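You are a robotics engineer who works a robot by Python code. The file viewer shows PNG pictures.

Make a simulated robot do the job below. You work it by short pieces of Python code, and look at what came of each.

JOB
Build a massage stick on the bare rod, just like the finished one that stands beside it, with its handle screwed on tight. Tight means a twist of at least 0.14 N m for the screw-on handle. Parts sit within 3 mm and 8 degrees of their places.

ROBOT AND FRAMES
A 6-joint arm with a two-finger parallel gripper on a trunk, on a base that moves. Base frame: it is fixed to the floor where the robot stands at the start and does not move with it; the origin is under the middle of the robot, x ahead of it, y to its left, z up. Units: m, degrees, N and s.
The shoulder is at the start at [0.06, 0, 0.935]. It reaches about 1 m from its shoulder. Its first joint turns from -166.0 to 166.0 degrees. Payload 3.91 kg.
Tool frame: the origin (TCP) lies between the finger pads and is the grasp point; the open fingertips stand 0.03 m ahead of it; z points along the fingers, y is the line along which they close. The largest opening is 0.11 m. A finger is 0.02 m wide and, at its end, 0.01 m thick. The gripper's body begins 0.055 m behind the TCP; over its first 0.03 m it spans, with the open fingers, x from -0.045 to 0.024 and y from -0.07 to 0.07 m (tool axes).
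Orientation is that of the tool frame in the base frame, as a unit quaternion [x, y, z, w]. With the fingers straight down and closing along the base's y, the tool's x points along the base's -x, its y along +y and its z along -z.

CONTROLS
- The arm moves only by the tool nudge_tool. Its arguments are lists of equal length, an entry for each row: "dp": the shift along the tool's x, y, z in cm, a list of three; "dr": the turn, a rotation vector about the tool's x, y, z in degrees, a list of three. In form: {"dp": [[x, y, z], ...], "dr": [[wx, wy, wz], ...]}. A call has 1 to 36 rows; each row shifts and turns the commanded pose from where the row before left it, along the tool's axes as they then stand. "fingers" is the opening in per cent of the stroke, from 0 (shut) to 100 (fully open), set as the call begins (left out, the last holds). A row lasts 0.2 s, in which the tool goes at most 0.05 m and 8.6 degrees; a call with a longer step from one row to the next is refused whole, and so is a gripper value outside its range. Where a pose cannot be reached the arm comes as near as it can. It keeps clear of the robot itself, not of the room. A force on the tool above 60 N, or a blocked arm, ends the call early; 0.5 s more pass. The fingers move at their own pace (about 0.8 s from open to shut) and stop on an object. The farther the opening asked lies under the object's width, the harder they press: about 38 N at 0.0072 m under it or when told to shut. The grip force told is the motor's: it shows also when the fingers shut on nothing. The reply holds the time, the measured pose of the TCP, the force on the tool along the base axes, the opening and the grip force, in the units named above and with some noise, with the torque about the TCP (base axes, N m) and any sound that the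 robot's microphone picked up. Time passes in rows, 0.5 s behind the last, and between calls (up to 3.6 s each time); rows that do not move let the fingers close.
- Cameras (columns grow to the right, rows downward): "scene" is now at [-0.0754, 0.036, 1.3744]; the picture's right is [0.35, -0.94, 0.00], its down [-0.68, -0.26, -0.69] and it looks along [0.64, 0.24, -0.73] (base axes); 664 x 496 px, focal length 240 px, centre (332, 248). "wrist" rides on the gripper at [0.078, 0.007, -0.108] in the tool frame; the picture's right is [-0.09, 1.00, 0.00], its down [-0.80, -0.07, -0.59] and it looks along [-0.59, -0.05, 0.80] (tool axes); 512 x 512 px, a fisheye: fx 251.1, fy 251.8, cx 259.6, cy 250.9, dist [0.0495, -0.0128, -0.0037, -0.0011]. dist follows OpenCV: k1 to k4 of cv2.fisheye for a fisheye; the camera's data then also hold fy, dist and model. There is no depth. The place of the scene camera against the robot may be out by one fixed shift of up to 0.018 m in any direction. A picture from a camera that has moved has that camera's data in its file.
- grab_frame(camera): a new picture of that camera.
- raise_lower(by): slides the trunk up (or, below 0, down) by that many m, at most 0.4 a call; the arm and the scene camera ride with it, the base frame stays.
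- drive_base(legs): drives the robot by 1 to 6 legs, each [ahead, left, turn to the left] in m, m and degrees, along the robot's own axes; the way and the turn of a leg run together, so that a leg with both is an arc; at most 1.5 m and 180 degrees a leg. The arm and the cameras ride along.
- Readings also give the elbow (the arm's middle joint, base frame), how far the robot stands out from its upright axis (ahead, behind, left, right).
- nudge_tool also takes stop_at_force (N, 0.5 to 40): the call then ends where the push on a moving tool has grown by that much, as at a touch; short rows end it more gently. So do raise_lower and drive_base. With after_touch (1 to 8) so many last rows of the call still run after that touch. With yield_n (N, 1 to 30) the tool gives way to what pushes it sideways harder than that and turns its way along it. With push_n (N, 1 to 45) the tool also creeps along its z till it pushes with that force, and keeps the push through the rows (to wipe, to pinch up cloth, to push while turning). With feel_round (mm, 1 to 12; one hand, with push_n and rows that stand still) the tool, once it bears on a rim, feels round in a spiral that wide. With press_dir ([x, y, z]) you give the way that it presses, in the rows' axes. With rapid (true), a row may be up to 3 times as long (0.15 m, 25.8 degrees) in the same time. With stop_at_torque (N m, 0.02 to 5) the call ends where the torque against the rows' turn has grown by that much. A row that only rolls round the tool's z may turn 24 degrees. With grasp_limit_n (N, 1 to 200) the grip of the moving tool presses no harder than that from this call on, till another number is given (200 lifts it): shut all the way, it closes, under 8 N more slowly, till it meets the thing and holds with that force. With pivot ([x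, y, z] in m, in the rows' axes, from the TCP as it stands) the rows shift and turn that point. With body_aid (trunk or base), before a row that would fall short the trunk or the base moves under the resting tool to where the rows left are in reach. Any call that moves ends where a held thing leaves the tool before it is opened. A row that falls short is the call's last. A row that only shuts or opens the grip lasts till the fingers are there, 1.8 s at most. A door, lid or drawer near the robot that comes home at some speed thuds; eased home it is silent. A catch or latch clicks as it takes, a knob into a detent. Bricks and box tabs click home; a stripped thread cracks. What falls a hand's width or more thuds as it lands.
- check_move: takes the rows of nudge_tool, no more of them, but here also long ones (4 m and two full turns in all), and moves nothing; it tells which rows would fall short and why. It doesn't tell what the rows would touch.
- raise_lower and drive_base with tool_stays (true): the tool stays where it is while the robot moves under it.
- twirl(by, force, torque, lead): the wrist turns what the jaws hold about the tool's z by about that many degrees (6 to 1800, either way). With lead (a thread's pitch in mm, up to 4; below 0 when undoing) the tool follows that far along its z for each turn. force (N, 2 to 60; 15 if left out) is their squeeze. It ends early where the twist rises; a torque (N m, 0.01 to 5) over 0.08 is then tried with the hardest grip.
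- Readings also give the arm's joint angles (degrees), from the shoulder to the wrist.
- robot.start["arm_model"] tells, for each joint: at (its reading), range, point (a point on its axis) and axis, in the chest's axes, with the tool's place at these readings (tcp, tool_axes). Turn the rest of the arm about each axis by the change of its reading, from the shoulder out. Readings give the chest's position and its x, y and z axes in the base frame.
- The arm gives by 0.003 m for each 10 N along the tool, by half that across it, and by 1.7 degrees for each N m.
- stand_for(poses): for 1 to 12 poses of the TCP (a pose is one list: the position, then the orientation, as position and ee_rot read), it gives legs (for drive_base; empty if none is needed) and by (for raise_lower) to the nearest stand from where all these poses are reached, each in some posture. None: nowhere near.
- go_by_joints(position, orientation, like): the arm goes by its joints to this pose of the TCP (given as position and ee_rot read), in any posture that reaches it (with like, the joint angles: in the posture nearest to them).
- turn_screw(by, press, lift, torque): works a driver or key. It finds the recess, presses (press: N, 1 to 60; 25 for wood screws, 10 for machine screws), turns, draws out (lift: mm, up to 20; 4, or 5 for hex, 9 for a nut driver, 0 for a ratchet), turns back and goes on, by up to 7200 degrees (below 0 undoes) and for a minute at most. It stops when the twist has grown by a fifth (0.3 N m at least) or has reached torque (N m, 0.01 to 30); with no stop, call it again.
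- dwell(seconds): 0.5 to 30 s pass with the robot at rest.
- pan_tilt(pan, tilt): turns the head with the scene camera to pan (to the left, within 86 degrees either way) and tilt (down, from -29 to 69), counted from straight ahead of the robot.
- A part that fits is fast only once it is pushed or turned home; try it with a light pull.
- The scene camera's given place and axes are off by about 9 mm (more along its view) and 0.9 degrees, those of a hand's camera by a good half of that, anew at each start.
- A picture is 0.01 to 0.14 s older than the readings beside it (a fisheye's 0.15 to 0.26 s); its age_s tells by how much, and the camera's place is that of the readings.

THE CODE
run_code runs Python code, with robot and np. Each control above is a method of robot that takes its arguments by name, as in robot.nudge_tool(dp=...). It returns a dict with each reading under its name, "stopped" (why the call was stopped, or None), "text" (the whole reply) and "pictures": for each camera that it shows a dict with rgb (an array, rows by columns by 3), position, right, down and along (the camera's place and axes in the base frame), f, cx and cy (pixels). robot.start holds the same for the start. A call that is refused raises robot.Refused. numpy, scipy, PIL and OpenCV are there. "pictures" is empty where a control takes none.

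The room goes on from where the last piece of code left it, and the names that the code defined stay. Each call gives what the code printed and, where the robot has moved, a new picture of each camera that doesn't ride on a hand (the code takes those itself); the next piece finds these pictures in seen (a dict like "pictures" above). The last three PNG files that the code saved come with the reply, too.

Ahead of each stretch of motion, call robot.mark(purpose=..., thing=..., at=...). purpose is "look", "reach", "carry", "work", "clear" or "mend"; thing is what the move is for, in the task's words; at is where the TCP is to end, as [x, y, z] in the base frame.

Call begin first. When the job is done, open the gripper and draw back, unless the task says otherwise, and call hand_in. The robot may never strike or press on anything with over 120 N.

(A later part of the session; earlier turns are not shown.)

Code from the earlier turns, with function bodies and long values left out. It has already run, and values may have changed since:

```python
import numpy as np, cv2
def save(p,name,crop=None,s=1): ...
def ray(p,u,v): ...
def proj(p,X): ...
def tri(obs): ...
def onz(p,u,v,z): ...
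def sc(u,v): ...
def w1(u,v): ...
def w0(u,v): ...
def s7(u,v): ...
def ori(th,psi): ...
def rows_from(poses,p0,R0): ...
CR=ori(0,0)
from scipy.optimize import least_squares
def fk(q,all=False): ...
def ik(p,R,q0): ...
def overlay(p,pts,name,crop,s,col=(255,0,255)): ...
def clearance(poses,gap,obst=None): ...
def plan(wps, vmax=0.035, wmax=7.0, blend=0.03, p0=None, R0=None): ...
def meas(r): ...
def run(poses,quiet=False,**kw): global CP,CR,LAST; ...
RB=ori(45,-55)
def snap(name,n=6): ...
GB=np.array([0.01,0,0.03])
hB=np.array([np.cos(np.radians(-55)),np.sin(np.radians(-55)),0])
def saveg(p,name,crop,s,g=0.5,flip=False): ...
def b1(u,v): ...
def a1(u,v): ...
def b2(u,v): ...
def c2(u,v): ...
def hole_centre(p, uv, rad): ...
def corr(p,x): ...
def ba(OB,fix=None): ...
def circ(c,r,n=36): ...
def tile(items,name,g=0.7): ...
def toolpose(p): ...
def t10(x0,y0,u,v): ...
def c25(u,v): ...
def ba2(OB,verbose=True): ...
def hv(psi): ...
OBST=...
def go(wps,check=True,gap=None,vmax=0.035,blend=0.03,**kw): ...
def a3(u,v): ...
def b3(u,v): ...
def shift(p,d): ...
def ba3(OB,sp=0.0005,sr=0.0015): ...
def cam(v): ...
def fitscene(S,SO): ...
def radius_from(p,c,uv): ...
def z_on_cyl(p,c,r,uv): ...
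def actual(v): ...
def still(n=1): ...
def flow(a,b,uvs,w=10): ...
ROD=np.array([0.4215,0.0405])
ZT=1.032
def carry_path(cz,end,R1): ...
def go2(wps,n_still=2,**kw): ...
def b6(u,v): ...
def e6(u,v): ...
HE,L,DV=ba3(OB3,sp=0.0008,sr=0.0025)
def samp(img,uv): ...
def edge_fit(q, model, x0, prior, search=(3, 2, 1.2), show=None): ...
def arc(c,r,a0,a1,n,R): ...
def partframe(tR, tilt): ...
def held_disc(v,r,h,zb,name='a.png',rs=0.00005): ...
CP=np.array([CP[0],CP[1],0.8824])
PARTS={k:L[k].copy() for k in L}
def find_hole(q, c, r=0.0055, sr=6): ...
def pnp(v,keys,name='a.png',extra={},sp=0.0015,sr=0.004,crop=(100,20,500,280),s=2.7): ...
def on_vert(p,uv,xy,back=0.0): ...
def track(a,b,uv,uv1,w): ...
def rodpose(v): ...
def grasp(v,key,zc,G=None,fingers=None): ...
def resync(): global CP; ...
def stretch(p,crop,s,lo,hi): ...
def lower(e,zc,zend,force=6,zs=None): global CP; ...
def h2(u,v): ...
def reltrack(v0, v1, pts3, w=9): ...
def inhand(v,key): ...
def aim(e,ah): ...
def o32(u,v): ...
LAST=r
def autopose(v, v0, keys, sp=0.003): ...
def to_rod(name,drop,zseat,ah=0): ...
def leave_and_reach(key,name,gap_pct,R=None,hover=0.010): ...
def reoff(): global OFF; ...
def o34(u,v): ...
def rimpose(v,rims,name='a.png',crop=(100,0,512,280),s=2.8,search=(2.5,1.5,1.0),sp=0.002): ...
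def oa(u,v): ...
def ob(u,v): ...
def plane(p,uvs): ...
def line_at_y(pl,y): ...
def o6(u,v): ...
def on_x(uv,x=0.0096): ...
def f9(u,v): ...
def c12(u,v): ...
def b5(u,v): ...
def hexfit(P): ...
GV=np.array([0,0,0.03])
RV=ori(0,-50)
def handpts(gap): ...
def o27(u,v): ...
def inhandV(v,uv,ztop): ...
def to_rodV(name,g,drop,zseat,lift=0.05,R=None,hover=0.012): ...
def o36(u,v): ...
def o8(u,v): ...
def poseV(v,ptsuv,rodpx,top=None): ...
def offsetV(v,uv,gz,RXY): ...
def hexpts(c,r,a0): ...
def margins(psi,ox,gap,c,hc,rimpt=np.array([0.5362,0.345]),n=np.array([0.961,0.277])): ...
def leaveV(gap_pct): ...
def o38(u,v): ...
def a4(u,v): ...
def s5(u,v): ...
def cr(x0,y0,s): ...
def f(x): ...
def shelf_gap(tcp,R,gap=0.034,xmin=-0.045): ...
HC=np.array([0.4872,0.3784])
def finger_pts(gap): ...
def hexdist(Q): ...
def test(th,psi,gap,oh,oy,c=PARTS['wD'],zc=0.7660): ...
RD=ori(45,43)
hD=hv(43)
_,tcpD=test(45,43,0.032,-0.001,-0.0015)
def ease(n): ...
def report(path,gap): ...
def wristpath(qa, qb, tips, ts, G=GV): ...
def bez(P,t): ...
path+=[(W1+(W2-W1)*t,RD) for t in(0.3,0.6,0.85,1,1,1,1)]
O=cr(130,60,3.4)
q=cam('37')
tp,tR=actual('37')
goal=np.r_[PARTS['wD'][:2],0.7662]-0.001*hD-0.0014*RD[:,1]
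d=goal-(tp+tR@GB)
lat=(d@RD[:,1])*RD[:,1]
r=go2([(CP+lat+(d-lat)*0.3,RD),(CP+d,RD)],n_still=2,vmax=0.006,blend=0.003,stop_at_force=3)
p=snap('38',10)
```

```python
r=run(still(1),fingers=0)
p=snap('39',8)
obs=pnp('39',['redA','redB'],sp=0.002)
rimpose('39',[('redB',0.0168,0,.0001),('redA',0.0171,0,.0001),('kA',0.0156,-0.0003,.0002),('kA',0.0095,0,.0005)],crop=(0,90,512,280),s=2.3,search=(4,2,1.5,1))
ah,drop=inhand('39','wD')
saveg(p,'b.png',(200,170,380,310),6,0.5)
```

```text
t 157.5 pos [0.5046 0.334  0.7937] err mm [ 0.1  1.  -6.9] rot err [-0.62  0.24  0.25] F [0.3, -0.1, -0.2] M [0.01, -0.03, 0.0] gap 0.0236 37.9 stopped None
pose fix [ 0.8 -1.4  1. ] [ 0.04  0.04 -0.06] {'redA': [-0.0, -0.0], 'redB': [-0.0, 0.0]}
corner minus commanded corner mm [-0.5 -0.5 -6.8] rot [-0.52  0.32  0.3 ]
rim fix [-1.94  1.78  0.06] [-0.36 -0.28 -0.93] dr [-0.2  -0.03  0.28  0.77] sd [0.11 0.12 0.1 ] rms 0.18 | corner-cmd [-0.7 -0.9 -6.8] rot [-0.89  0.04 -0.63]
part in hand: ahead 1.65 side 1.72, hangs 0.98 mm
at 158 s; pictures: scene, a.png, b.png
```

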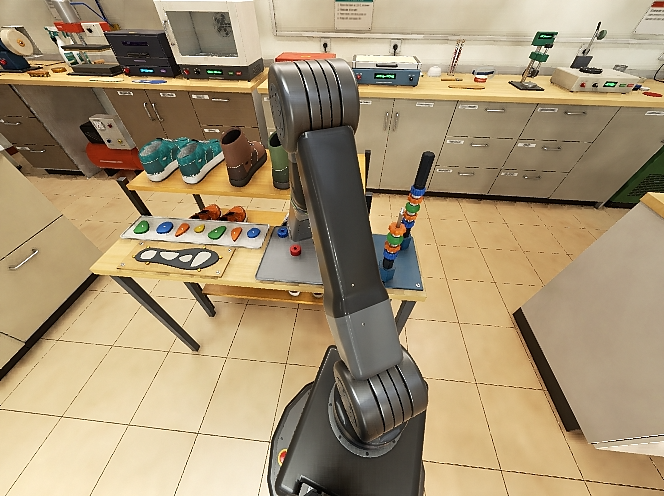

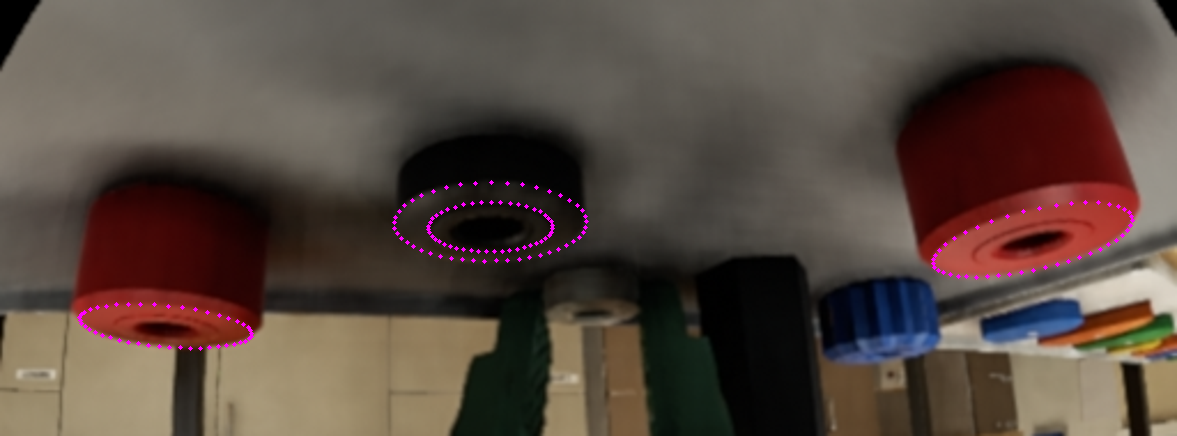

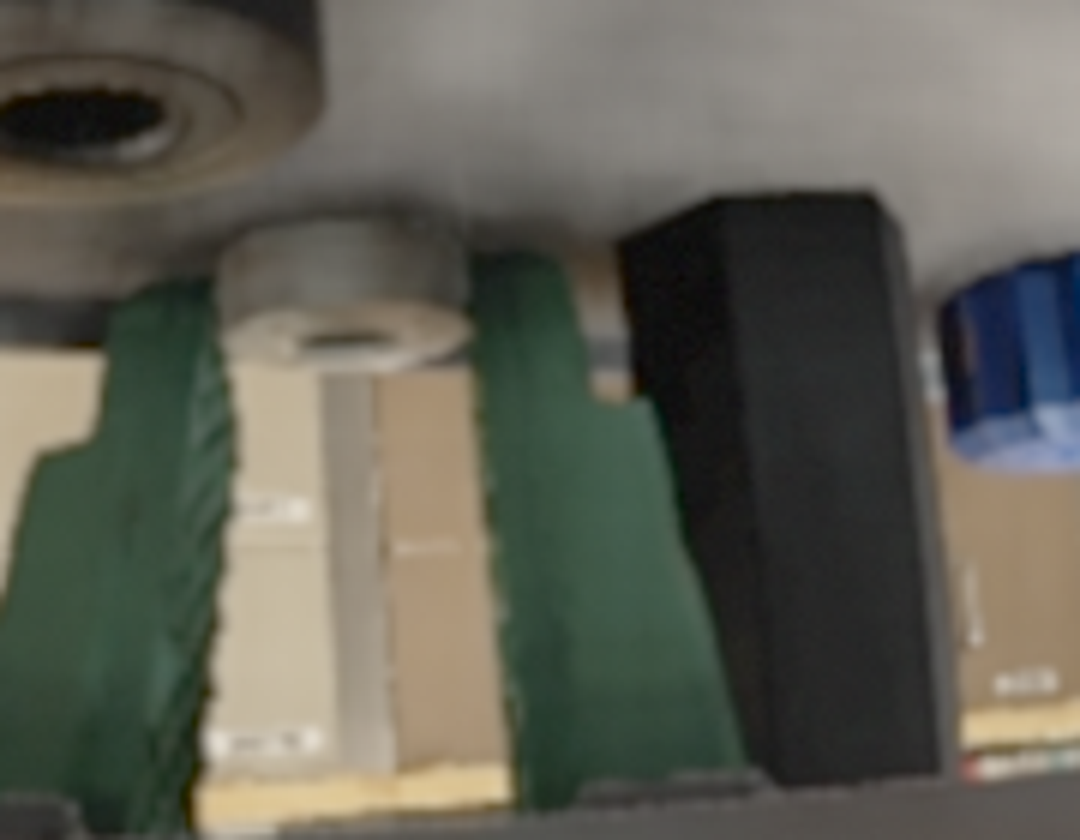

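```python
def wristpath2(q0,ws,tips,G=GV):
    out=[];q=q0.copy()
    for w,tip in zip(ws,tips):
        def f(x):
            p_,R_=fk(np.r_[x[0],x[1],0,x[2],w]);return (p_+R_@G-tip)*100
        x=least_squares(f,q[[0,1,3]]).x;q=np.r_[x[0],x[1],0,x[2],w];out.append(fk(q))
    return out
off=np.array([-0.0005,-0.0005,-0.0068]);offrod=np.array([0.0005,0.0005,-0.005])
zt=RD[:,2];out_=[(CP-zt*s+[0,0,s*0.25],RD) for s in(0.004,0.014,0.030)]
endc=np.r_[L['rodtop'][:2]-0.0014*hB[:2],ZT+0.011]-offrod;endp=endc-RB@GB
qa=ik(out_[-1][0],RD,np.array(LAST['joint angles']));qb=ik(endp,RB,np.array([-40,6,0,110,-47,75,112]));print(np.round(qa),np.round(qb))
n=19;tt=np.arange(1,n+1)/n;tt=np.where(tt>0.8,0.9-(1-tt)**2/0.4,tt)/0.9
t0=out_[-1][0]+RD@GV;t1=endp+RB@GV
sm=lambda t,a:np.clip((t-a)/(1-a),0,1)
ws=[np.array([qa[4]+(qb[4]-qa[4])*sm(t,0.3),qa[5]+(qb[5]-qa[5])*t,qa[6]+(qb[6]-qa[6])*(0.45*t+0.55*sm(t,0.3))]) for t in tt]
path=out_+wristpath2(qa,ws,[bez([t0,t0+[-0.05,-0.06,0.13],t1+[-0.045,0.11,0.03],t1],t) for t in tt]);path[-1]=(endp,RB);path+=[path[-1]]*3
print([tuple(float(x) for x in o[:2]) for o in report(path[:9],0.024)])
dp,dr=rows_from(path,CP,CR);print(np.round(np.linalg.norm(dp,axis=1),1),np.round(np.linalg.norm(dr,axis=1),1));t=robot.check_move(dp=dp,dr=dr)['text'];print(t)
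print({k:float(v) for k,v in clearance([(p_+offrod,R_) for p_,R_ in path],0.024).items()})
print([np.round(p_+R_@GV+offrod,3).tolist() for p_,R_ in path[-9:-3]])
```

```text
[-44.  38.   0. 108.   3. -11.  -2.] [-41.   5.   0. 109. -46.  77. 111.]
[(7.0, 32.0), (7.0, 35.9), (13.0, 45.8), (22.0, 58.5), (34.0, 68.9), (53.0, 76.4), (79.0, 89.9), (105.0, 105.4), (132.0, 124.3)]
[0.5 1.2 1.9 2.7 2.8 2.8 2.9 2.9 2.8 2.8 2.7 2.6 2.4 2.3 2.1 1.9 1.8 1.7
 1.5 1.2 0.7 0.3 0.  0.  0. ] [0.  0.  0.  3.6 3.6 3.6 3.6 3.7 4.7 5.1 5.4 5.8 6.3 6.8 7.4 7.9 8.6 9.3
 9.1 6.9 4.3 1.5 0.  0.  0. ]
every row is in reach
{'rod': 0.013, 'model': 0.1, 'handle': 0.007, 'redB': 0.031, 'blueB': 0.06, 'sock': 0.128, 'redA': 0.035, 'stack': 0.07}
[[0.411, 0.097, 1.05], [0.413, 0.077, 1.053], [0.417, 0.059, 1.054], [0.421, 0.046, 1.052], [0.424, 0.038, 1.051], [0.425, 0.036, 1.05]]
at 158 s; pictures: scene
```

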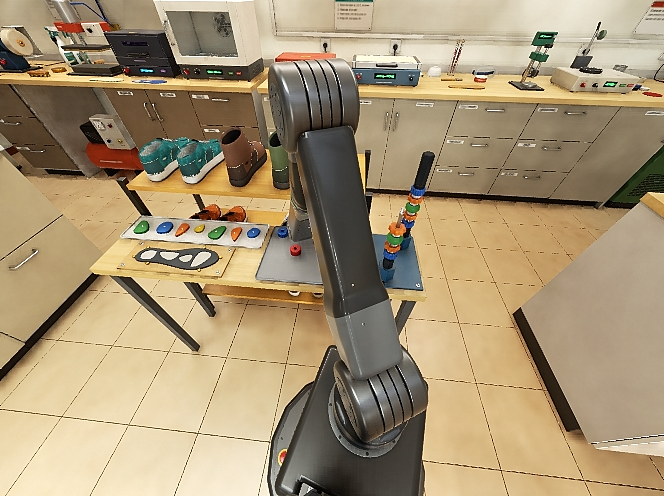

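```python
n=22;tt=np.arange(1,n+1)/n;tt=np.where(tt>0.8,0.9-(1-tt)**2/0.4,tt)/0.9
ws=[np.array([qa[4]+(qb[4]-qa[4])*sm(t,0.3),qa[5]+(qb[5]-qa[5])*t,qa[6]+(qb[6]-qa[6])*(0.45*t+0.55*sm(t,0.3))]) for t in tt]
path=out_+wristpath2(qa,ws,[bez([t0,t0+[-0.05,-0.06,0.13],t1+[-0.045,0.11,0.035],t1],t) for t in tt]);path[-1]=(endp,RB);path+=[path[-1]]*3
dp,dr=rows_from(path,CP,CR);print(np.linalg.norm(dr,axis=1).max());t=robot.check_move(dp=dp,dr=dr)['text'];print(t)
robot.mark(purpose='carry',thing='fourth white spacer',at=(np.r_[ROD,0.973]-RB@GB).tolist())
r=run(path);print(r['joint angles'])
p=snap('40',10);saveg(p,'b.png',(200,150,320,270),8,0.8)
e,c=rodpose('40')
```

```text
8.225700865704448
every row is in reach
t 163.2 pos [0.4134 0.0549 1.072 ] err mm [ 1.3  2.5 -4.3] rot err [-0.45 -0.09  0.18] F [-0.6, 0.7, -0.1] M [0.02, 0.0, 0.0] gap 0.0236 38.7 stopped None
[-40.8, 5.5, 0.0, 109.0, -46.6, 77.0, 111.5]
19 features, median res 0.05 first [-0.  0.] | corner [0.4193 0.0431 1.0442] rod is ahead 3.64 side 0.14 mm rot [-0.36  0.06  0.02]
at 163 s; pictures: scene, b.png
```

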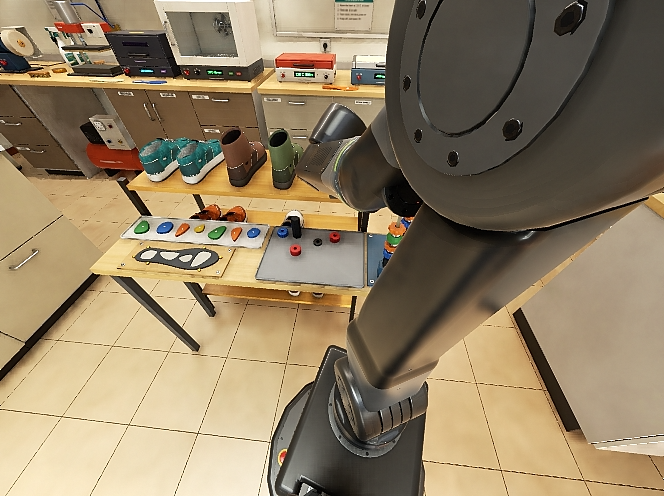

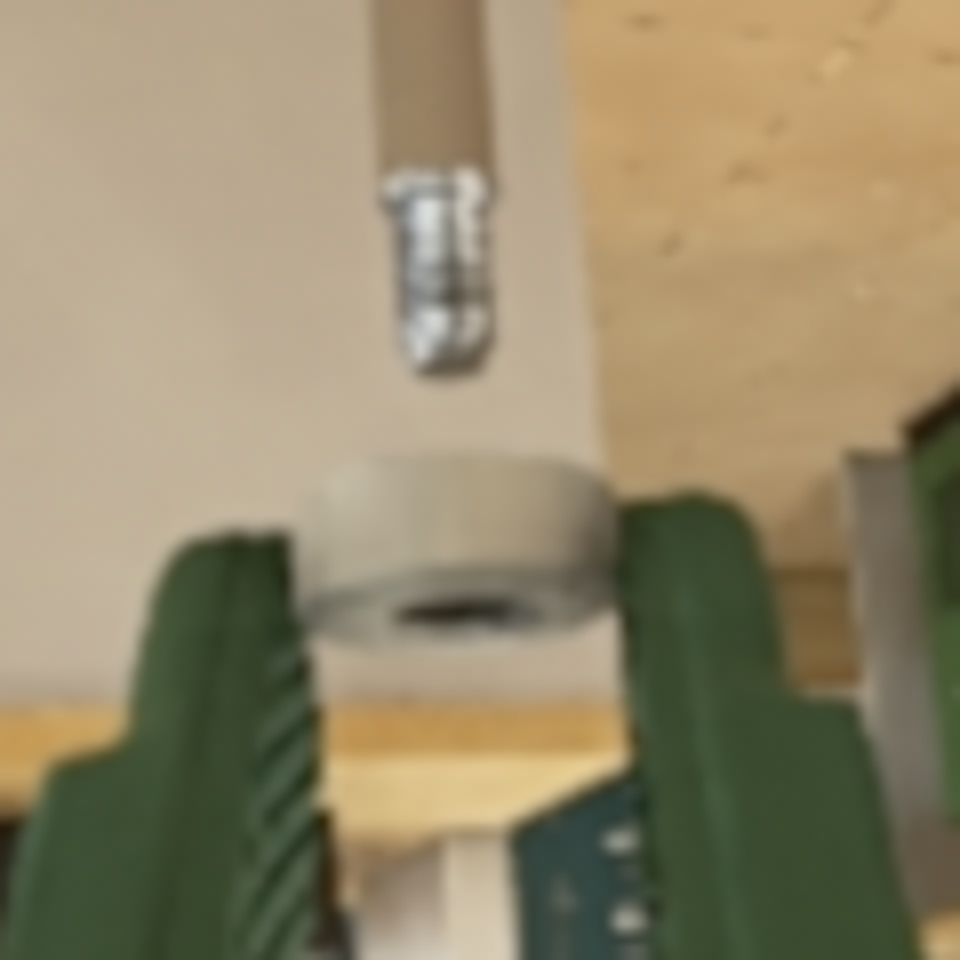

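```python
r=lower(aim(e,0.0016),c[2],0.973,force=5,zs=[0.001,0.003,0.005,0.008,0.011,0.014,0.017,0.021,0.025,0.03])
p=snap('41');saveg(p,'b.png',(180,0,420,320),3.2,0.7)
```

```text
t 168.2 went 0.0701 of 0.0712 corner now 0.9741 pos [0.4148, 0.0528, 1.0019] F [0.6, 0.1, 1.9] [-0.01, -0.02, 0.04] gap 0.0236 | stopped in row 17: the force on the tool of 17 rows
{'stopped in row 17': "the force on the tool changed by as much as was asked; the commanded pose now lies on the row's line, as far along as the tool got"}
at 168 s; pictures: scene, b.png
```

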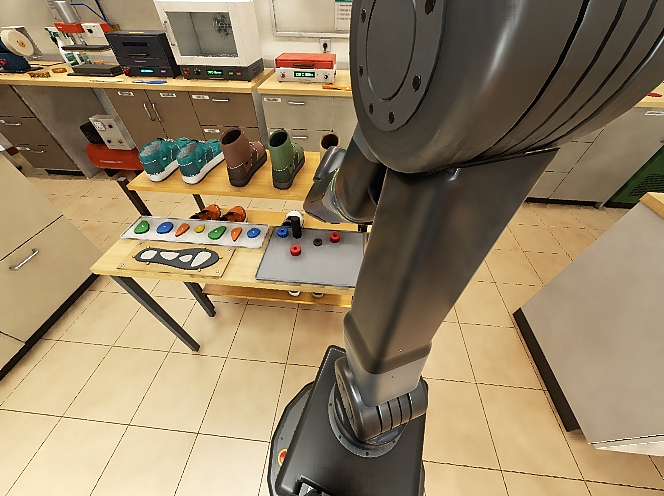

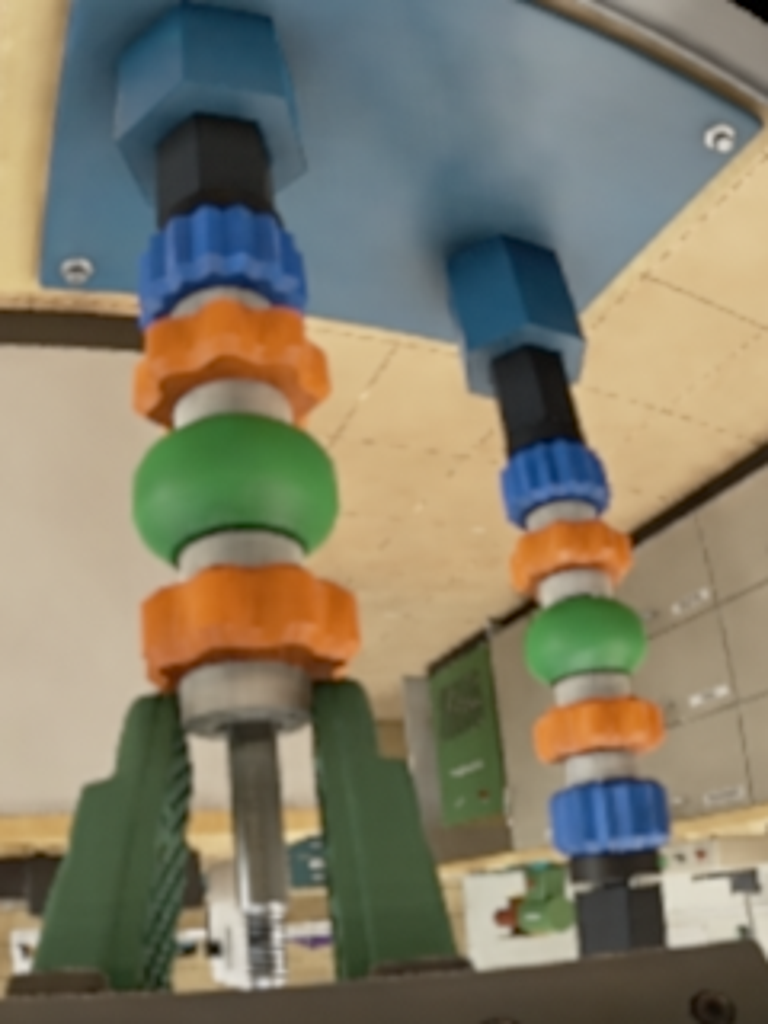

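```python
OBST['stack']=(0.4215,0.0402,0.76,0.981,0.021)
RW=ori(45,-40);hW=hv(-40)
print(test(45,-40,0.054,0,0,c=PARTS['blueB'],zc=0.770)[0])
off=np.array(LAST['position'])-CP+np.array([-0.002,-0.002,-0.002]);print(off)
c=PARTS['blueB'];e_=np.r_[c[:2],0.797]-0.006*hW-RW@GB-off
w=[(CP-0.05*hB+[0,0,0.004],CR),(e_-0.06*hW+[0,-0.06,0.085],RW),(e_-0.025*hW+[0,0,0.03],RW),(e_,RW)]
path=plan(w,blend=0.02);print([tuple(float(x) for x in o[:2]) for o in report(path[-9:],0.054)])
robot.mark(purpose='clear',thing='massage stick',at=(CP-0.045*hB).tolist())
run(still(1),fingers=49,quiet=True)
robot.mark(purpose='reach',thing='second blue roller',at=(np.r_[c[:2],0.770]-RW@GB).tolist())
r=go2(w,n_still=3,blend=0.02)
p=snap('42',8);save(p,'b.png',None,2);q=cam('42')
overlay(q,np.vstack([circ(PARTS[k],.0055,8) for k in ['kA','redA','redB','blueB']]+[np.c_[hexpts(HC,.015,10.4)[::12],np.full(6,z)] for z in(0.7645,0.848)]+[[PARTS['scr1'],PARTS['scr2']]]),'a.png',(60,140,340,310),4)
```

```text
handle 14.3 body 49.1 rim 8.6 shelf 13.3
[-5.59721672e-04  1.79763890e-05 -6.28427125e-03]
[(93.0, 119.6), (71.0, 106.4), (59.0, 93.6), (57.0, 81.5), (57.0, 67.5), (48.0, 55.3), (36.0, 32.6), (24.0, 19.4), (20.0, 16.8)]
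20 {'rod': 0.021, 'handle': 0.02, 'blueB': 0.014, 'stack': 0.006}
t 173.0 pos [0.4563 0.4428 0.8236] err mm [-1.   0.9 -8. ] rot err [-0.27 -0.02  0.3 ] F [-0.2, 0.3, -0.3] M [-0.02, 0.01, -0.01] gap 0.0536 0.1 stopped None
at 173 s; pictures: scene, b.png, a.png
```

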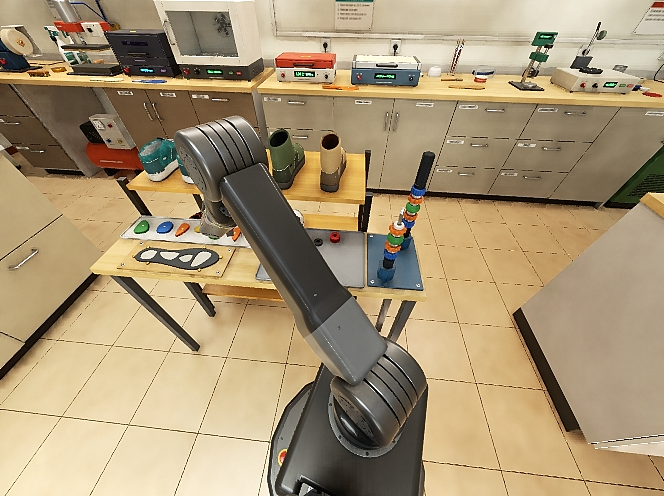

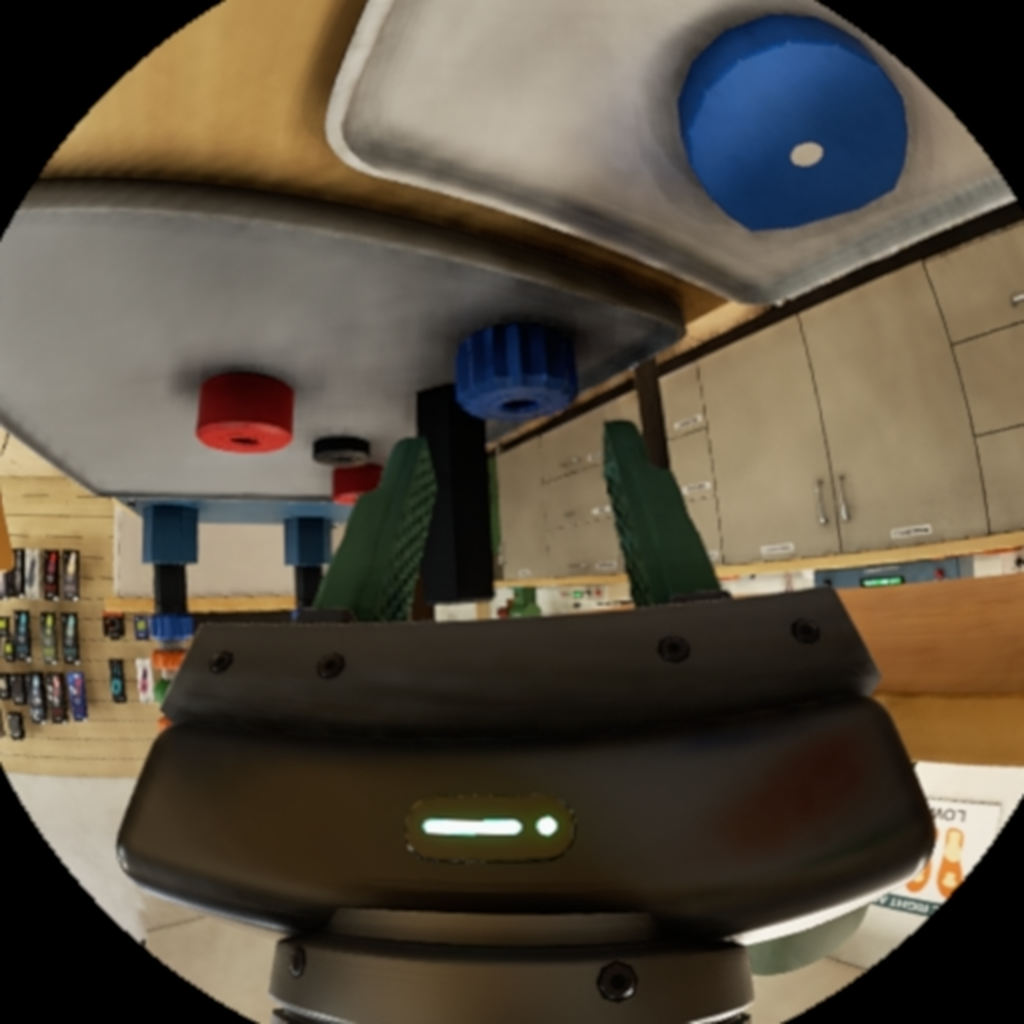

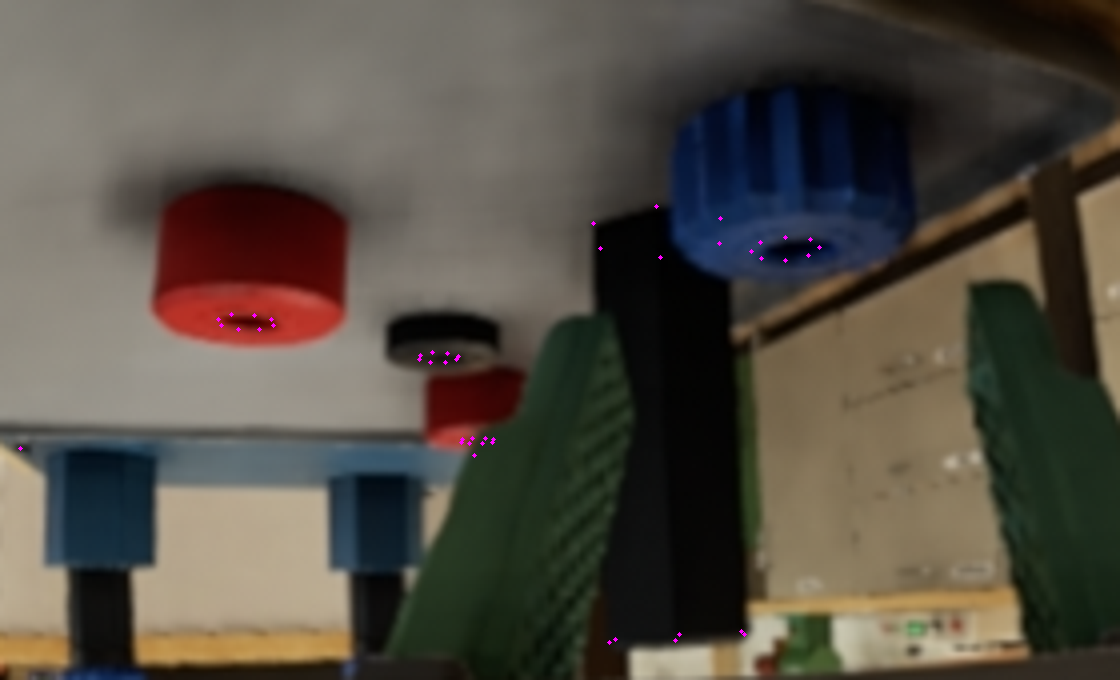

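```python
X,er=tri([(cam('36'),h2(888.5,157.5)),(cam('3'),h2(917,323.5))]);print(X,er);PARTS['dot']=X
O=cr(60,140,4)
obs=pnp('42',[],extra={'redB':O(248,322),'kA':O(442,358),'blueB':O(797,250),'scr1':O(23,449),'dot':h2(807,154.5)},sp=0.002)
r=grasp('42','blueB',0.7695)
p=snap('43',8);save(p,'b.png',None,2);q=cam('43')
overlay(q,np.vstack([circ(PARTS[k],.0055,8) for k in ['kA','redA','redB','blueB']]+[[PARTS['scr1'],PARTS['dot']]]),'a.png',(60,110,470,300),2.8)
```

```text
[0.43778047 0.53371019 0.77521003] [array([0.1, 0. ]), array([-0.1, -0. ])]
pose fix [-0.4 -1.  -0.3] [-0.01  0.05 -0.03] {'redB': [0.6, 0.2], 'kA': [0.2, 0.0], 'blueB': [-1.1, -0.1], 'scr1': [-0.3, -0.1], 'dot': [0.1, -0.0]}
corner minus commanded corner mm [-1.6 -0.6 -7.8] rot [-0.18 -0.03  0.13]
shift [  5.7  -3.2 -26. ]
7 {'handle': 0.014, 'blueB': 0.006}
t 174.9 pos [0.4619 0.4392 0.7976] err mm [-1.1  0.5 -7.9] rot err [-0.29 -0.06  0.27] F [-0.2, -0.6, -0.1] M [-0.03, 0.02, 0.0] gap 0.0536 0.1 stopped None
t 176.1 pos [0.4617 0.4391 0.7978] err mm [-1.3  0.4 -7.7] rot err [-0.49  0.01  0.18] F [0.2, -0.6, 3.2] M [0.01, 0.01, 0.0] gap 0.037 38.1 stopped None
at 176 s; pictures: scene, b.png, a.png
```

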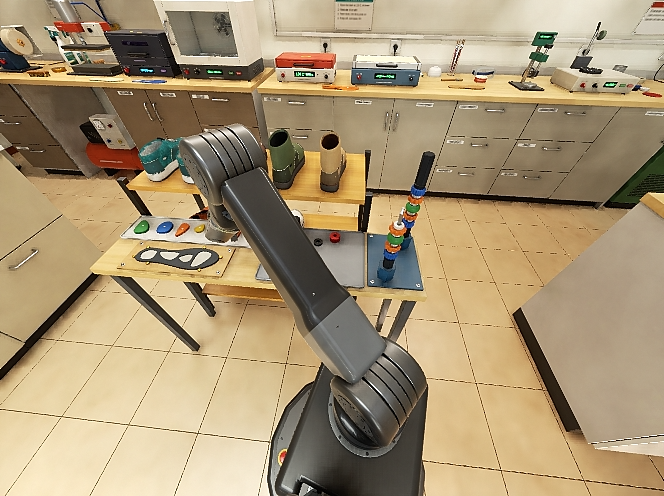

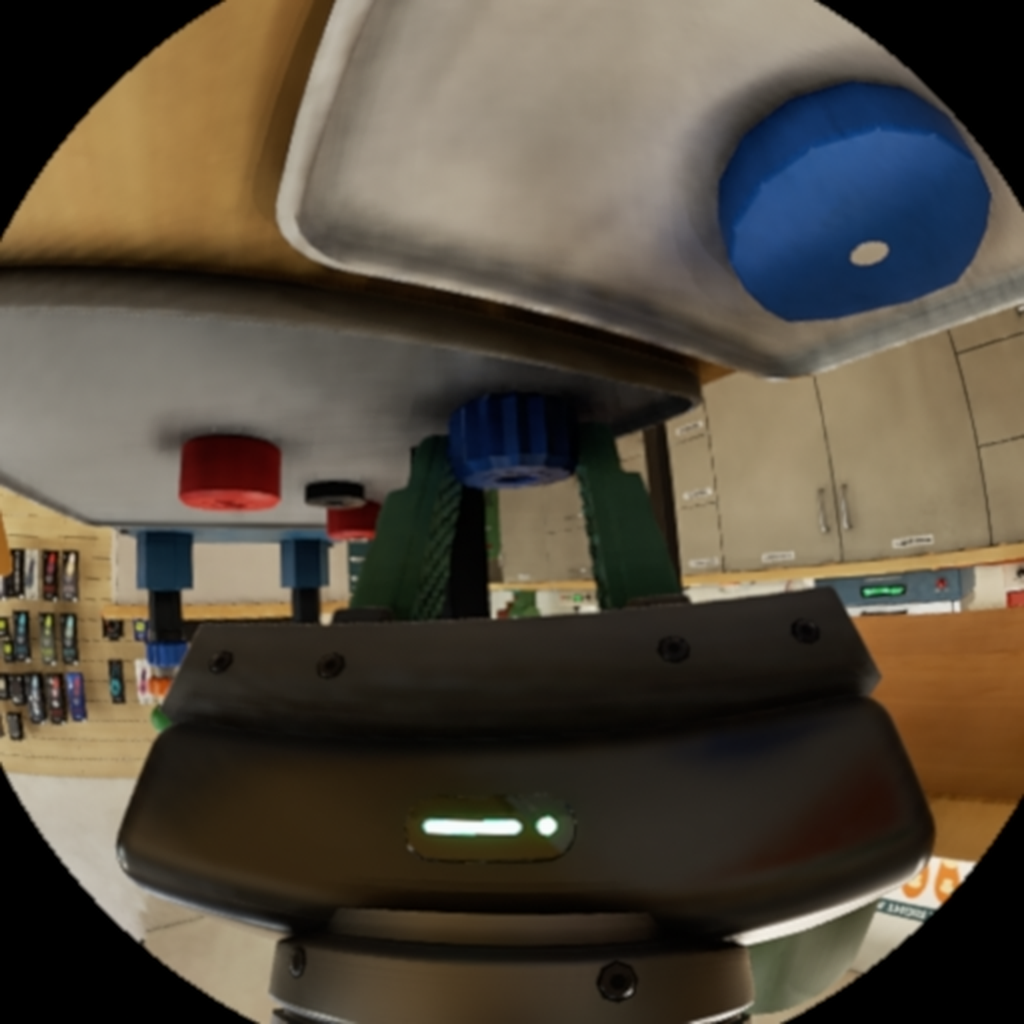

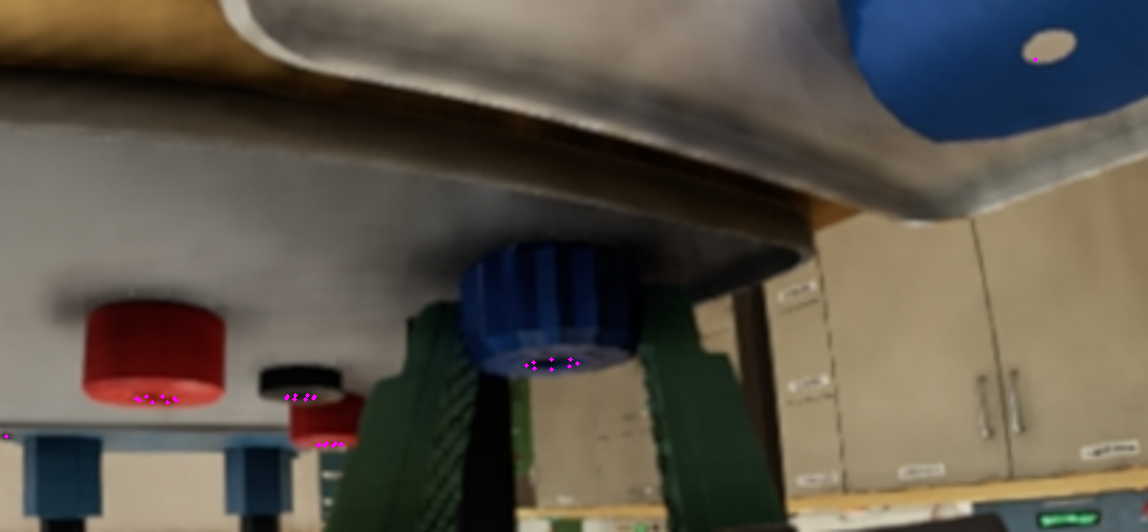

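```python
O=cr(60,110,2.8)
obs=pnp('43',[],extra={'redB':O(153,397),'kA':O(302,396),'scr1':O(8,435),'dot':h2(869.5,253.5)},sp=0.002)
ah,drop=inhand('43','blueB')
off=np.array([-0.0013,0,-0.0077]);offrod=np.array([0.0003,0.0018,-0.0045])
def slant_carry(name,ah,drop,zseat,first):
    endc=np.r_[L['rodtop'][:2]-ah*hB[:2],ZT+0.010+drop]-offrod
    w=first+[(np.r_[endc[:2]-0.075*hB[:2],endc[2]+0.004]-RB@GB,RB),(endc-RB@GB,RB)]
    path=plan(w);print([tuple(float(x) for x in o[:2]) for o in report(path[:9],0.038)],'part to handle',round(min(hexdist((p_+off+R_@GB-[0,0,drop])[None])[0] for p_,R_ in path)-0.019,3))
    robot.mark(purpose='carry',thing=name,at=(np.r_[ROD,zseat+drop]-RB@GB).tolist())
    return go2(w,n_still=3)
r=slant_carry('second blue roller',ah,drop,0.981,[(CP-0.012*hW+[0,0,0.03],CR),(CP-0.05*hW+[0,0,0.11],CR)])
p=snap('44',10);saveg(p,'b.png',(200,150,320,270),8,0.8)
e,c=rodpose('44')
```

```text
pose fix [ 2.  -1.5 -0.2] [-0.14  0.08 -0.33] {'redB': [0.6, 0.2], 'kA': [-0.3, -0.1], 'scr1': [-0.2, -0.1], 'dot': [-0.0, -0.0]}
corner minus commanded corner mm [-1.4 -0.6 -7.2] rot [-0.65  0.17 -0.15]
part in hand: ahead -0.04 side -0.34, hangs 5.57 mm
[(16.0, 15.4), (23.0, 18.8), (35.0, 35.0), (52.0, 51.2), (71.0, 59.7), (73.0, 72.6), (75.0, 88.2), (85.0, 105.0), (102.0, 122.5)] part to handle 0.023
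23 {'rod': 0.023, 'handle': 0.016, 'blueB': 0.0}
t 181.0 pos [0.4109 0.0527 1.076 ] err mm [-2.2  2.8 -4.4] rot err [-0.38 -0.08  0.36] F [-0.3, -0.3, -0.3] M [-0.02, -0.02, 0.02] gap 0.037 38.0 stopped None
19 features, median res 0.05 first [0.  0.2] | corner [0.4175 0.0402 1.048 ] rod is ahead 2.29 side 3.21 mm rot [-0.3   0.07  0.22]
at 181 s; pictures: scene, b.png
```

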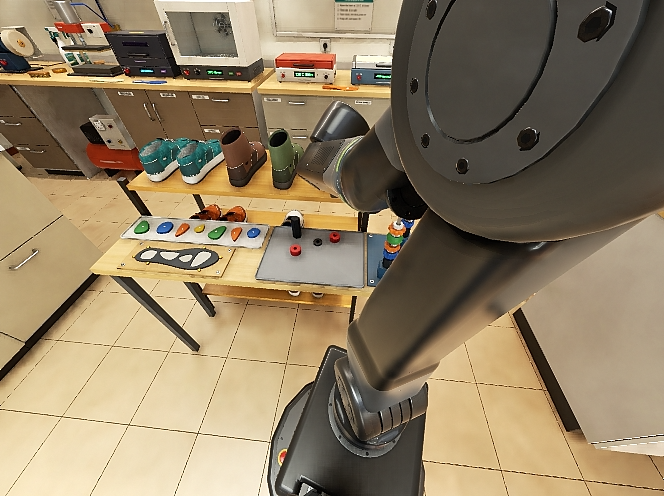

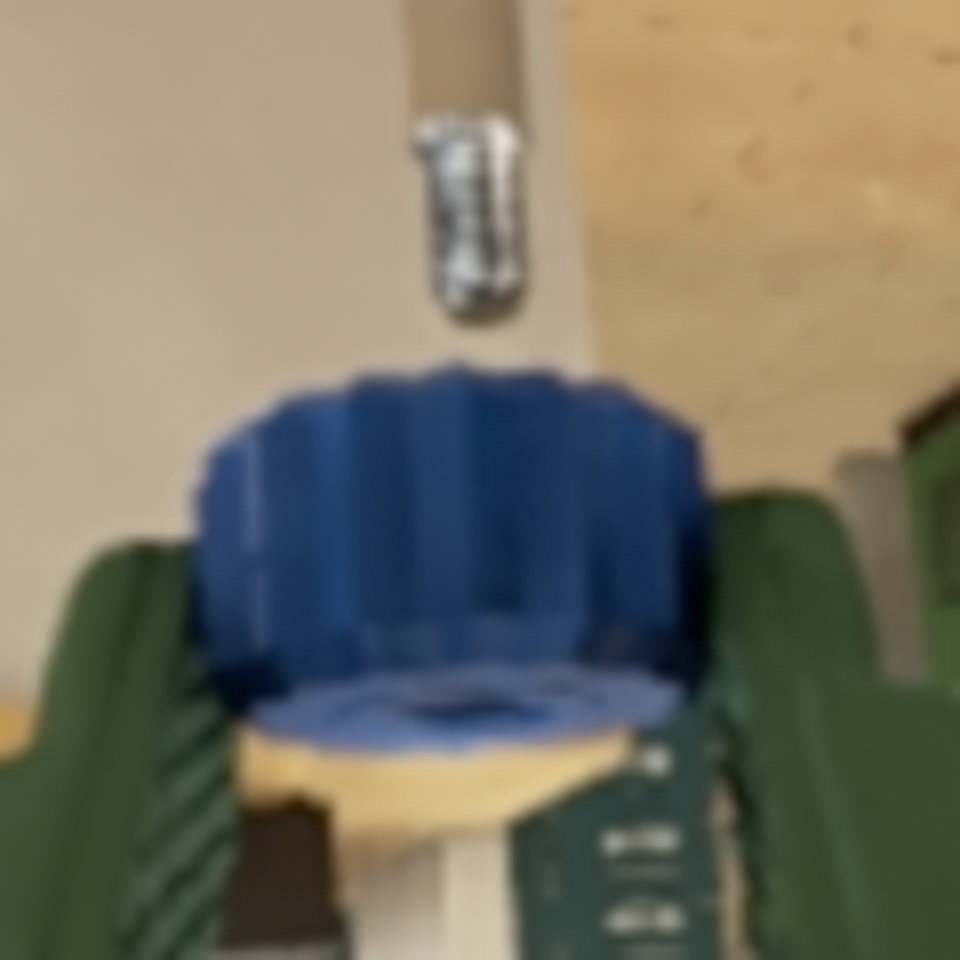

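```python
r=lower(aim(e,0.0003),c[2],0.9865,force=6,zs=[0.001,0.002,0.004,0.007,0.010,0.013,0.016,0.020,0.025,0.03])
p=snap('45');saveg(p,'b.png',(180,0,420,320),3.2,0.7)
for psi in(-20,-10,0,10):
    R=ori(45,psi);t_,tcp=test(45,psi,0.044,0,0,c=PARTS['kA']);print(psi,t_,{k:float(v) for k,v in clearance([(tcp,R)],0.044).items() if k in('redA','redB')},np.round(ik(tcp,R,np.array([-50,45,0,100,-60,30,120]))))
for psi in(-50,-35,-20):
    R=ori(0,psi);tcp=np.r_[PARTS['kA'][:2],0.796];print('upright',psi,shelf_gap(tcp,R,0.044),{k:float(v) for k,v in clearance([(tcp,R)],0.044).items() if k in('redA','redB','handle')})
```

```text
t 185.4 went 0.06 of 0.0615 corner now 0.988 pos [0.4176, 0.0517, 1.016] F [0.3, 0.0, 0.4] [-0.01, 0.02, -0.01] gap 0.037 | stopped in row 17: the force on the tool of 17 rows
{'stopped in row 17': "the force on the tool changed by as much as was asked; the commanded pose now lies on the row's line, as far along as the tool got"}
-20 handle 26.9 body 5.0 rim 42.1 shelf 65.5 {'redB': 0.026, 'redA': 0.022} [-54.  47.   0. 109. -82.  43. 146.]
-10 handle 29.5 body 15.1 rim 45.6 shelf 78.2 {'redB': 0.026, 'redA': 0.017} [-50.  46.  -0. 114. -98.  38. 150.]
0 handle 31.3 body 25.1 rim 49.9 shelf 90.7 {'redB': 0.024, 'redA': 0.013} [ -44.   44.   -0.  117. -117.   34.  156.]
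10 handle 35.0 body 35.2 rim 54.9 shelf 94.5 {'redB': 0.023, 'redA': 0.011} [ -38.   43.    0.  118. -137.   29.  162.]
upright -50 (np.float64(5.2), array([-0.045,  0.072, -0.095])) {'handle': 0.021, 'redB': 0.06, 'redA': 0.04}
upright -35 (np.float64(5.4), array([-0.045,  0.072, -0.095])) {'handle': 0.004, 'redB': 0.063, 'redA': 0.033}
upright -20 (np.float64(11.3), array([-0.045,  0.072, -0.095])) {'handle': 0.003, 'redB': 0.057, 'redA': 0.026}
at 185 s; pictures: scene, b.png
```

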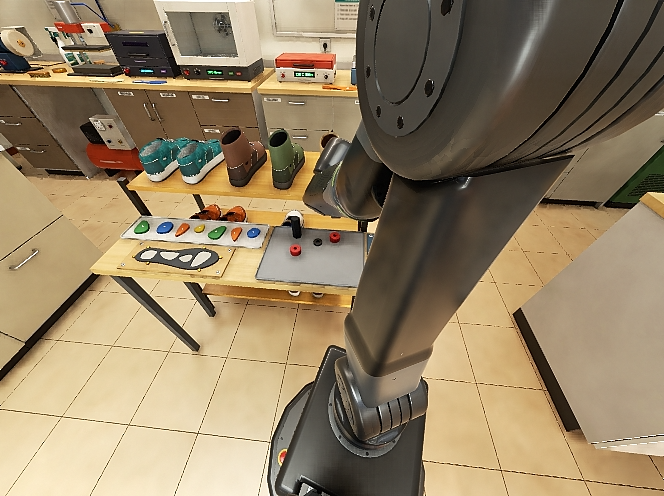

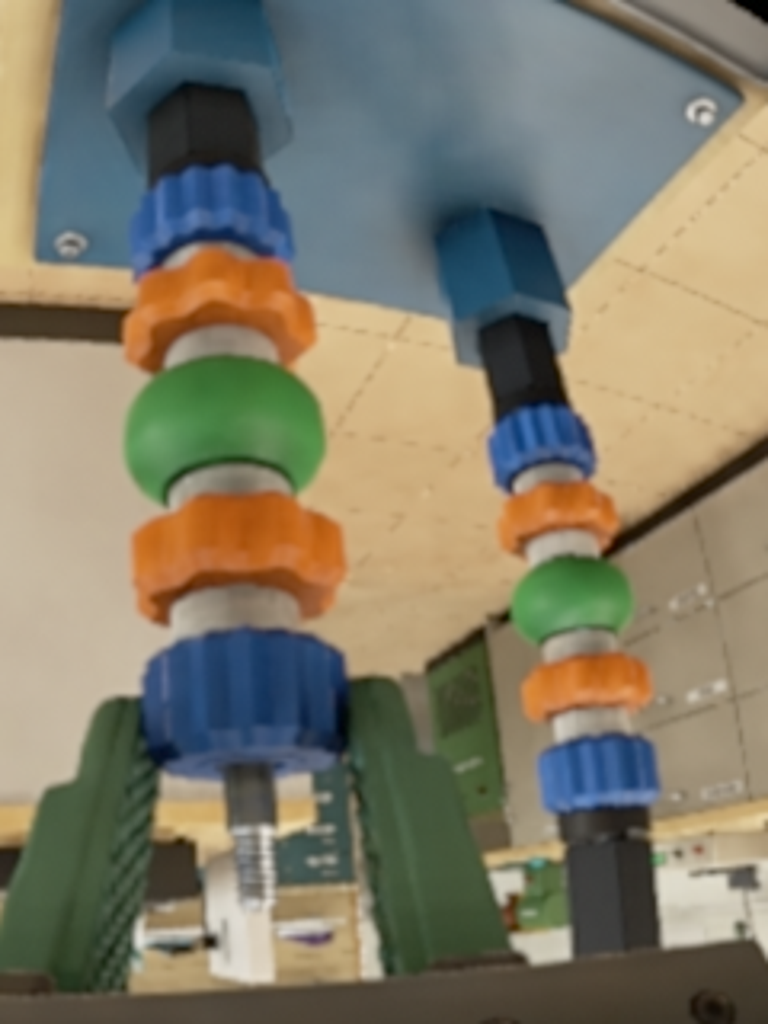

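```python
OBST['stack']=(0.4215,0.0402,0.76,1.004,0.021);del OBST['blueB']
PARTS['kA'][:2]=[0.4785,0.2932]
off=np.array(LAST['position'])-CP+np.array([-0.001,-0.001,-0.003]);print(off)
c=PARTS['kA'];e_=np.r_[c[:2],0.787]-RV@GV-off
w=[(CP-0.055*hB+[0,0,0.006],CR),(e_+[-0.03,-0.03,0.09],RV),(e_+[-0.004,0,0.025],RV),(e_,RV)]
path=plan(w,blend=0.015);print([tuple(float(x) for x in o[:3]) for o in report(path[-9:],0.05)])
robot.mark(purpose='clear',thing='massage stick',at=(CP-0.05*hB).tolist())
run(still(1),fingers=44,quiet=True)
robot.mark(purpose='reach',thing='second black spacer',at=[c[0],c[1],0.796])
r=go2(w,n_still=3,blend=0.015)
p=snap('46',8);save(p,'b.png',None,2);q=cam('46')
overlay(q,np.vstack([circ(PARTS[k],.0055,8) for k in ['kA','redA','redB']]+[np.c_[hexpts(HC,.015,10.4)[::12],np.full(6,z)] for z in(0.7645,0.848)]+[[PARTS['scr1'],PARTS['scr2']]]),'a.png',(100,20,500,310),2.8)
```

```text
[-0.00027151  0.00059535 -0.0073532 ]
[(186.0, 149.9, 109.0), (155.0, 131.2, 91.0), (125.0, 114.5, 73.0), (94.0, 94.8, 55.0), (68.0, 65.8, 38.0), (53.0, 34.7, 23.0), (42.0, 10.5, 11.0), (36.0, 6.1, 6.0), (30.0, 5.1, 5.0)]
17 {'rod': 0.017, 'handle': 0.038, 'stack': 0.001}
t 189.4 pos [0.4804 0.2931 0.8178] err mm [ 1.6  0.5 -6.6] rot err [-0.26 -0.01  0.2 ] F [-0.2, -1.0, 1.1] M [0.0, 0.0, 0.04] gap 0.048 0.0 stopped None
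at 189 s; pictures: scene, b.png, a.png
```

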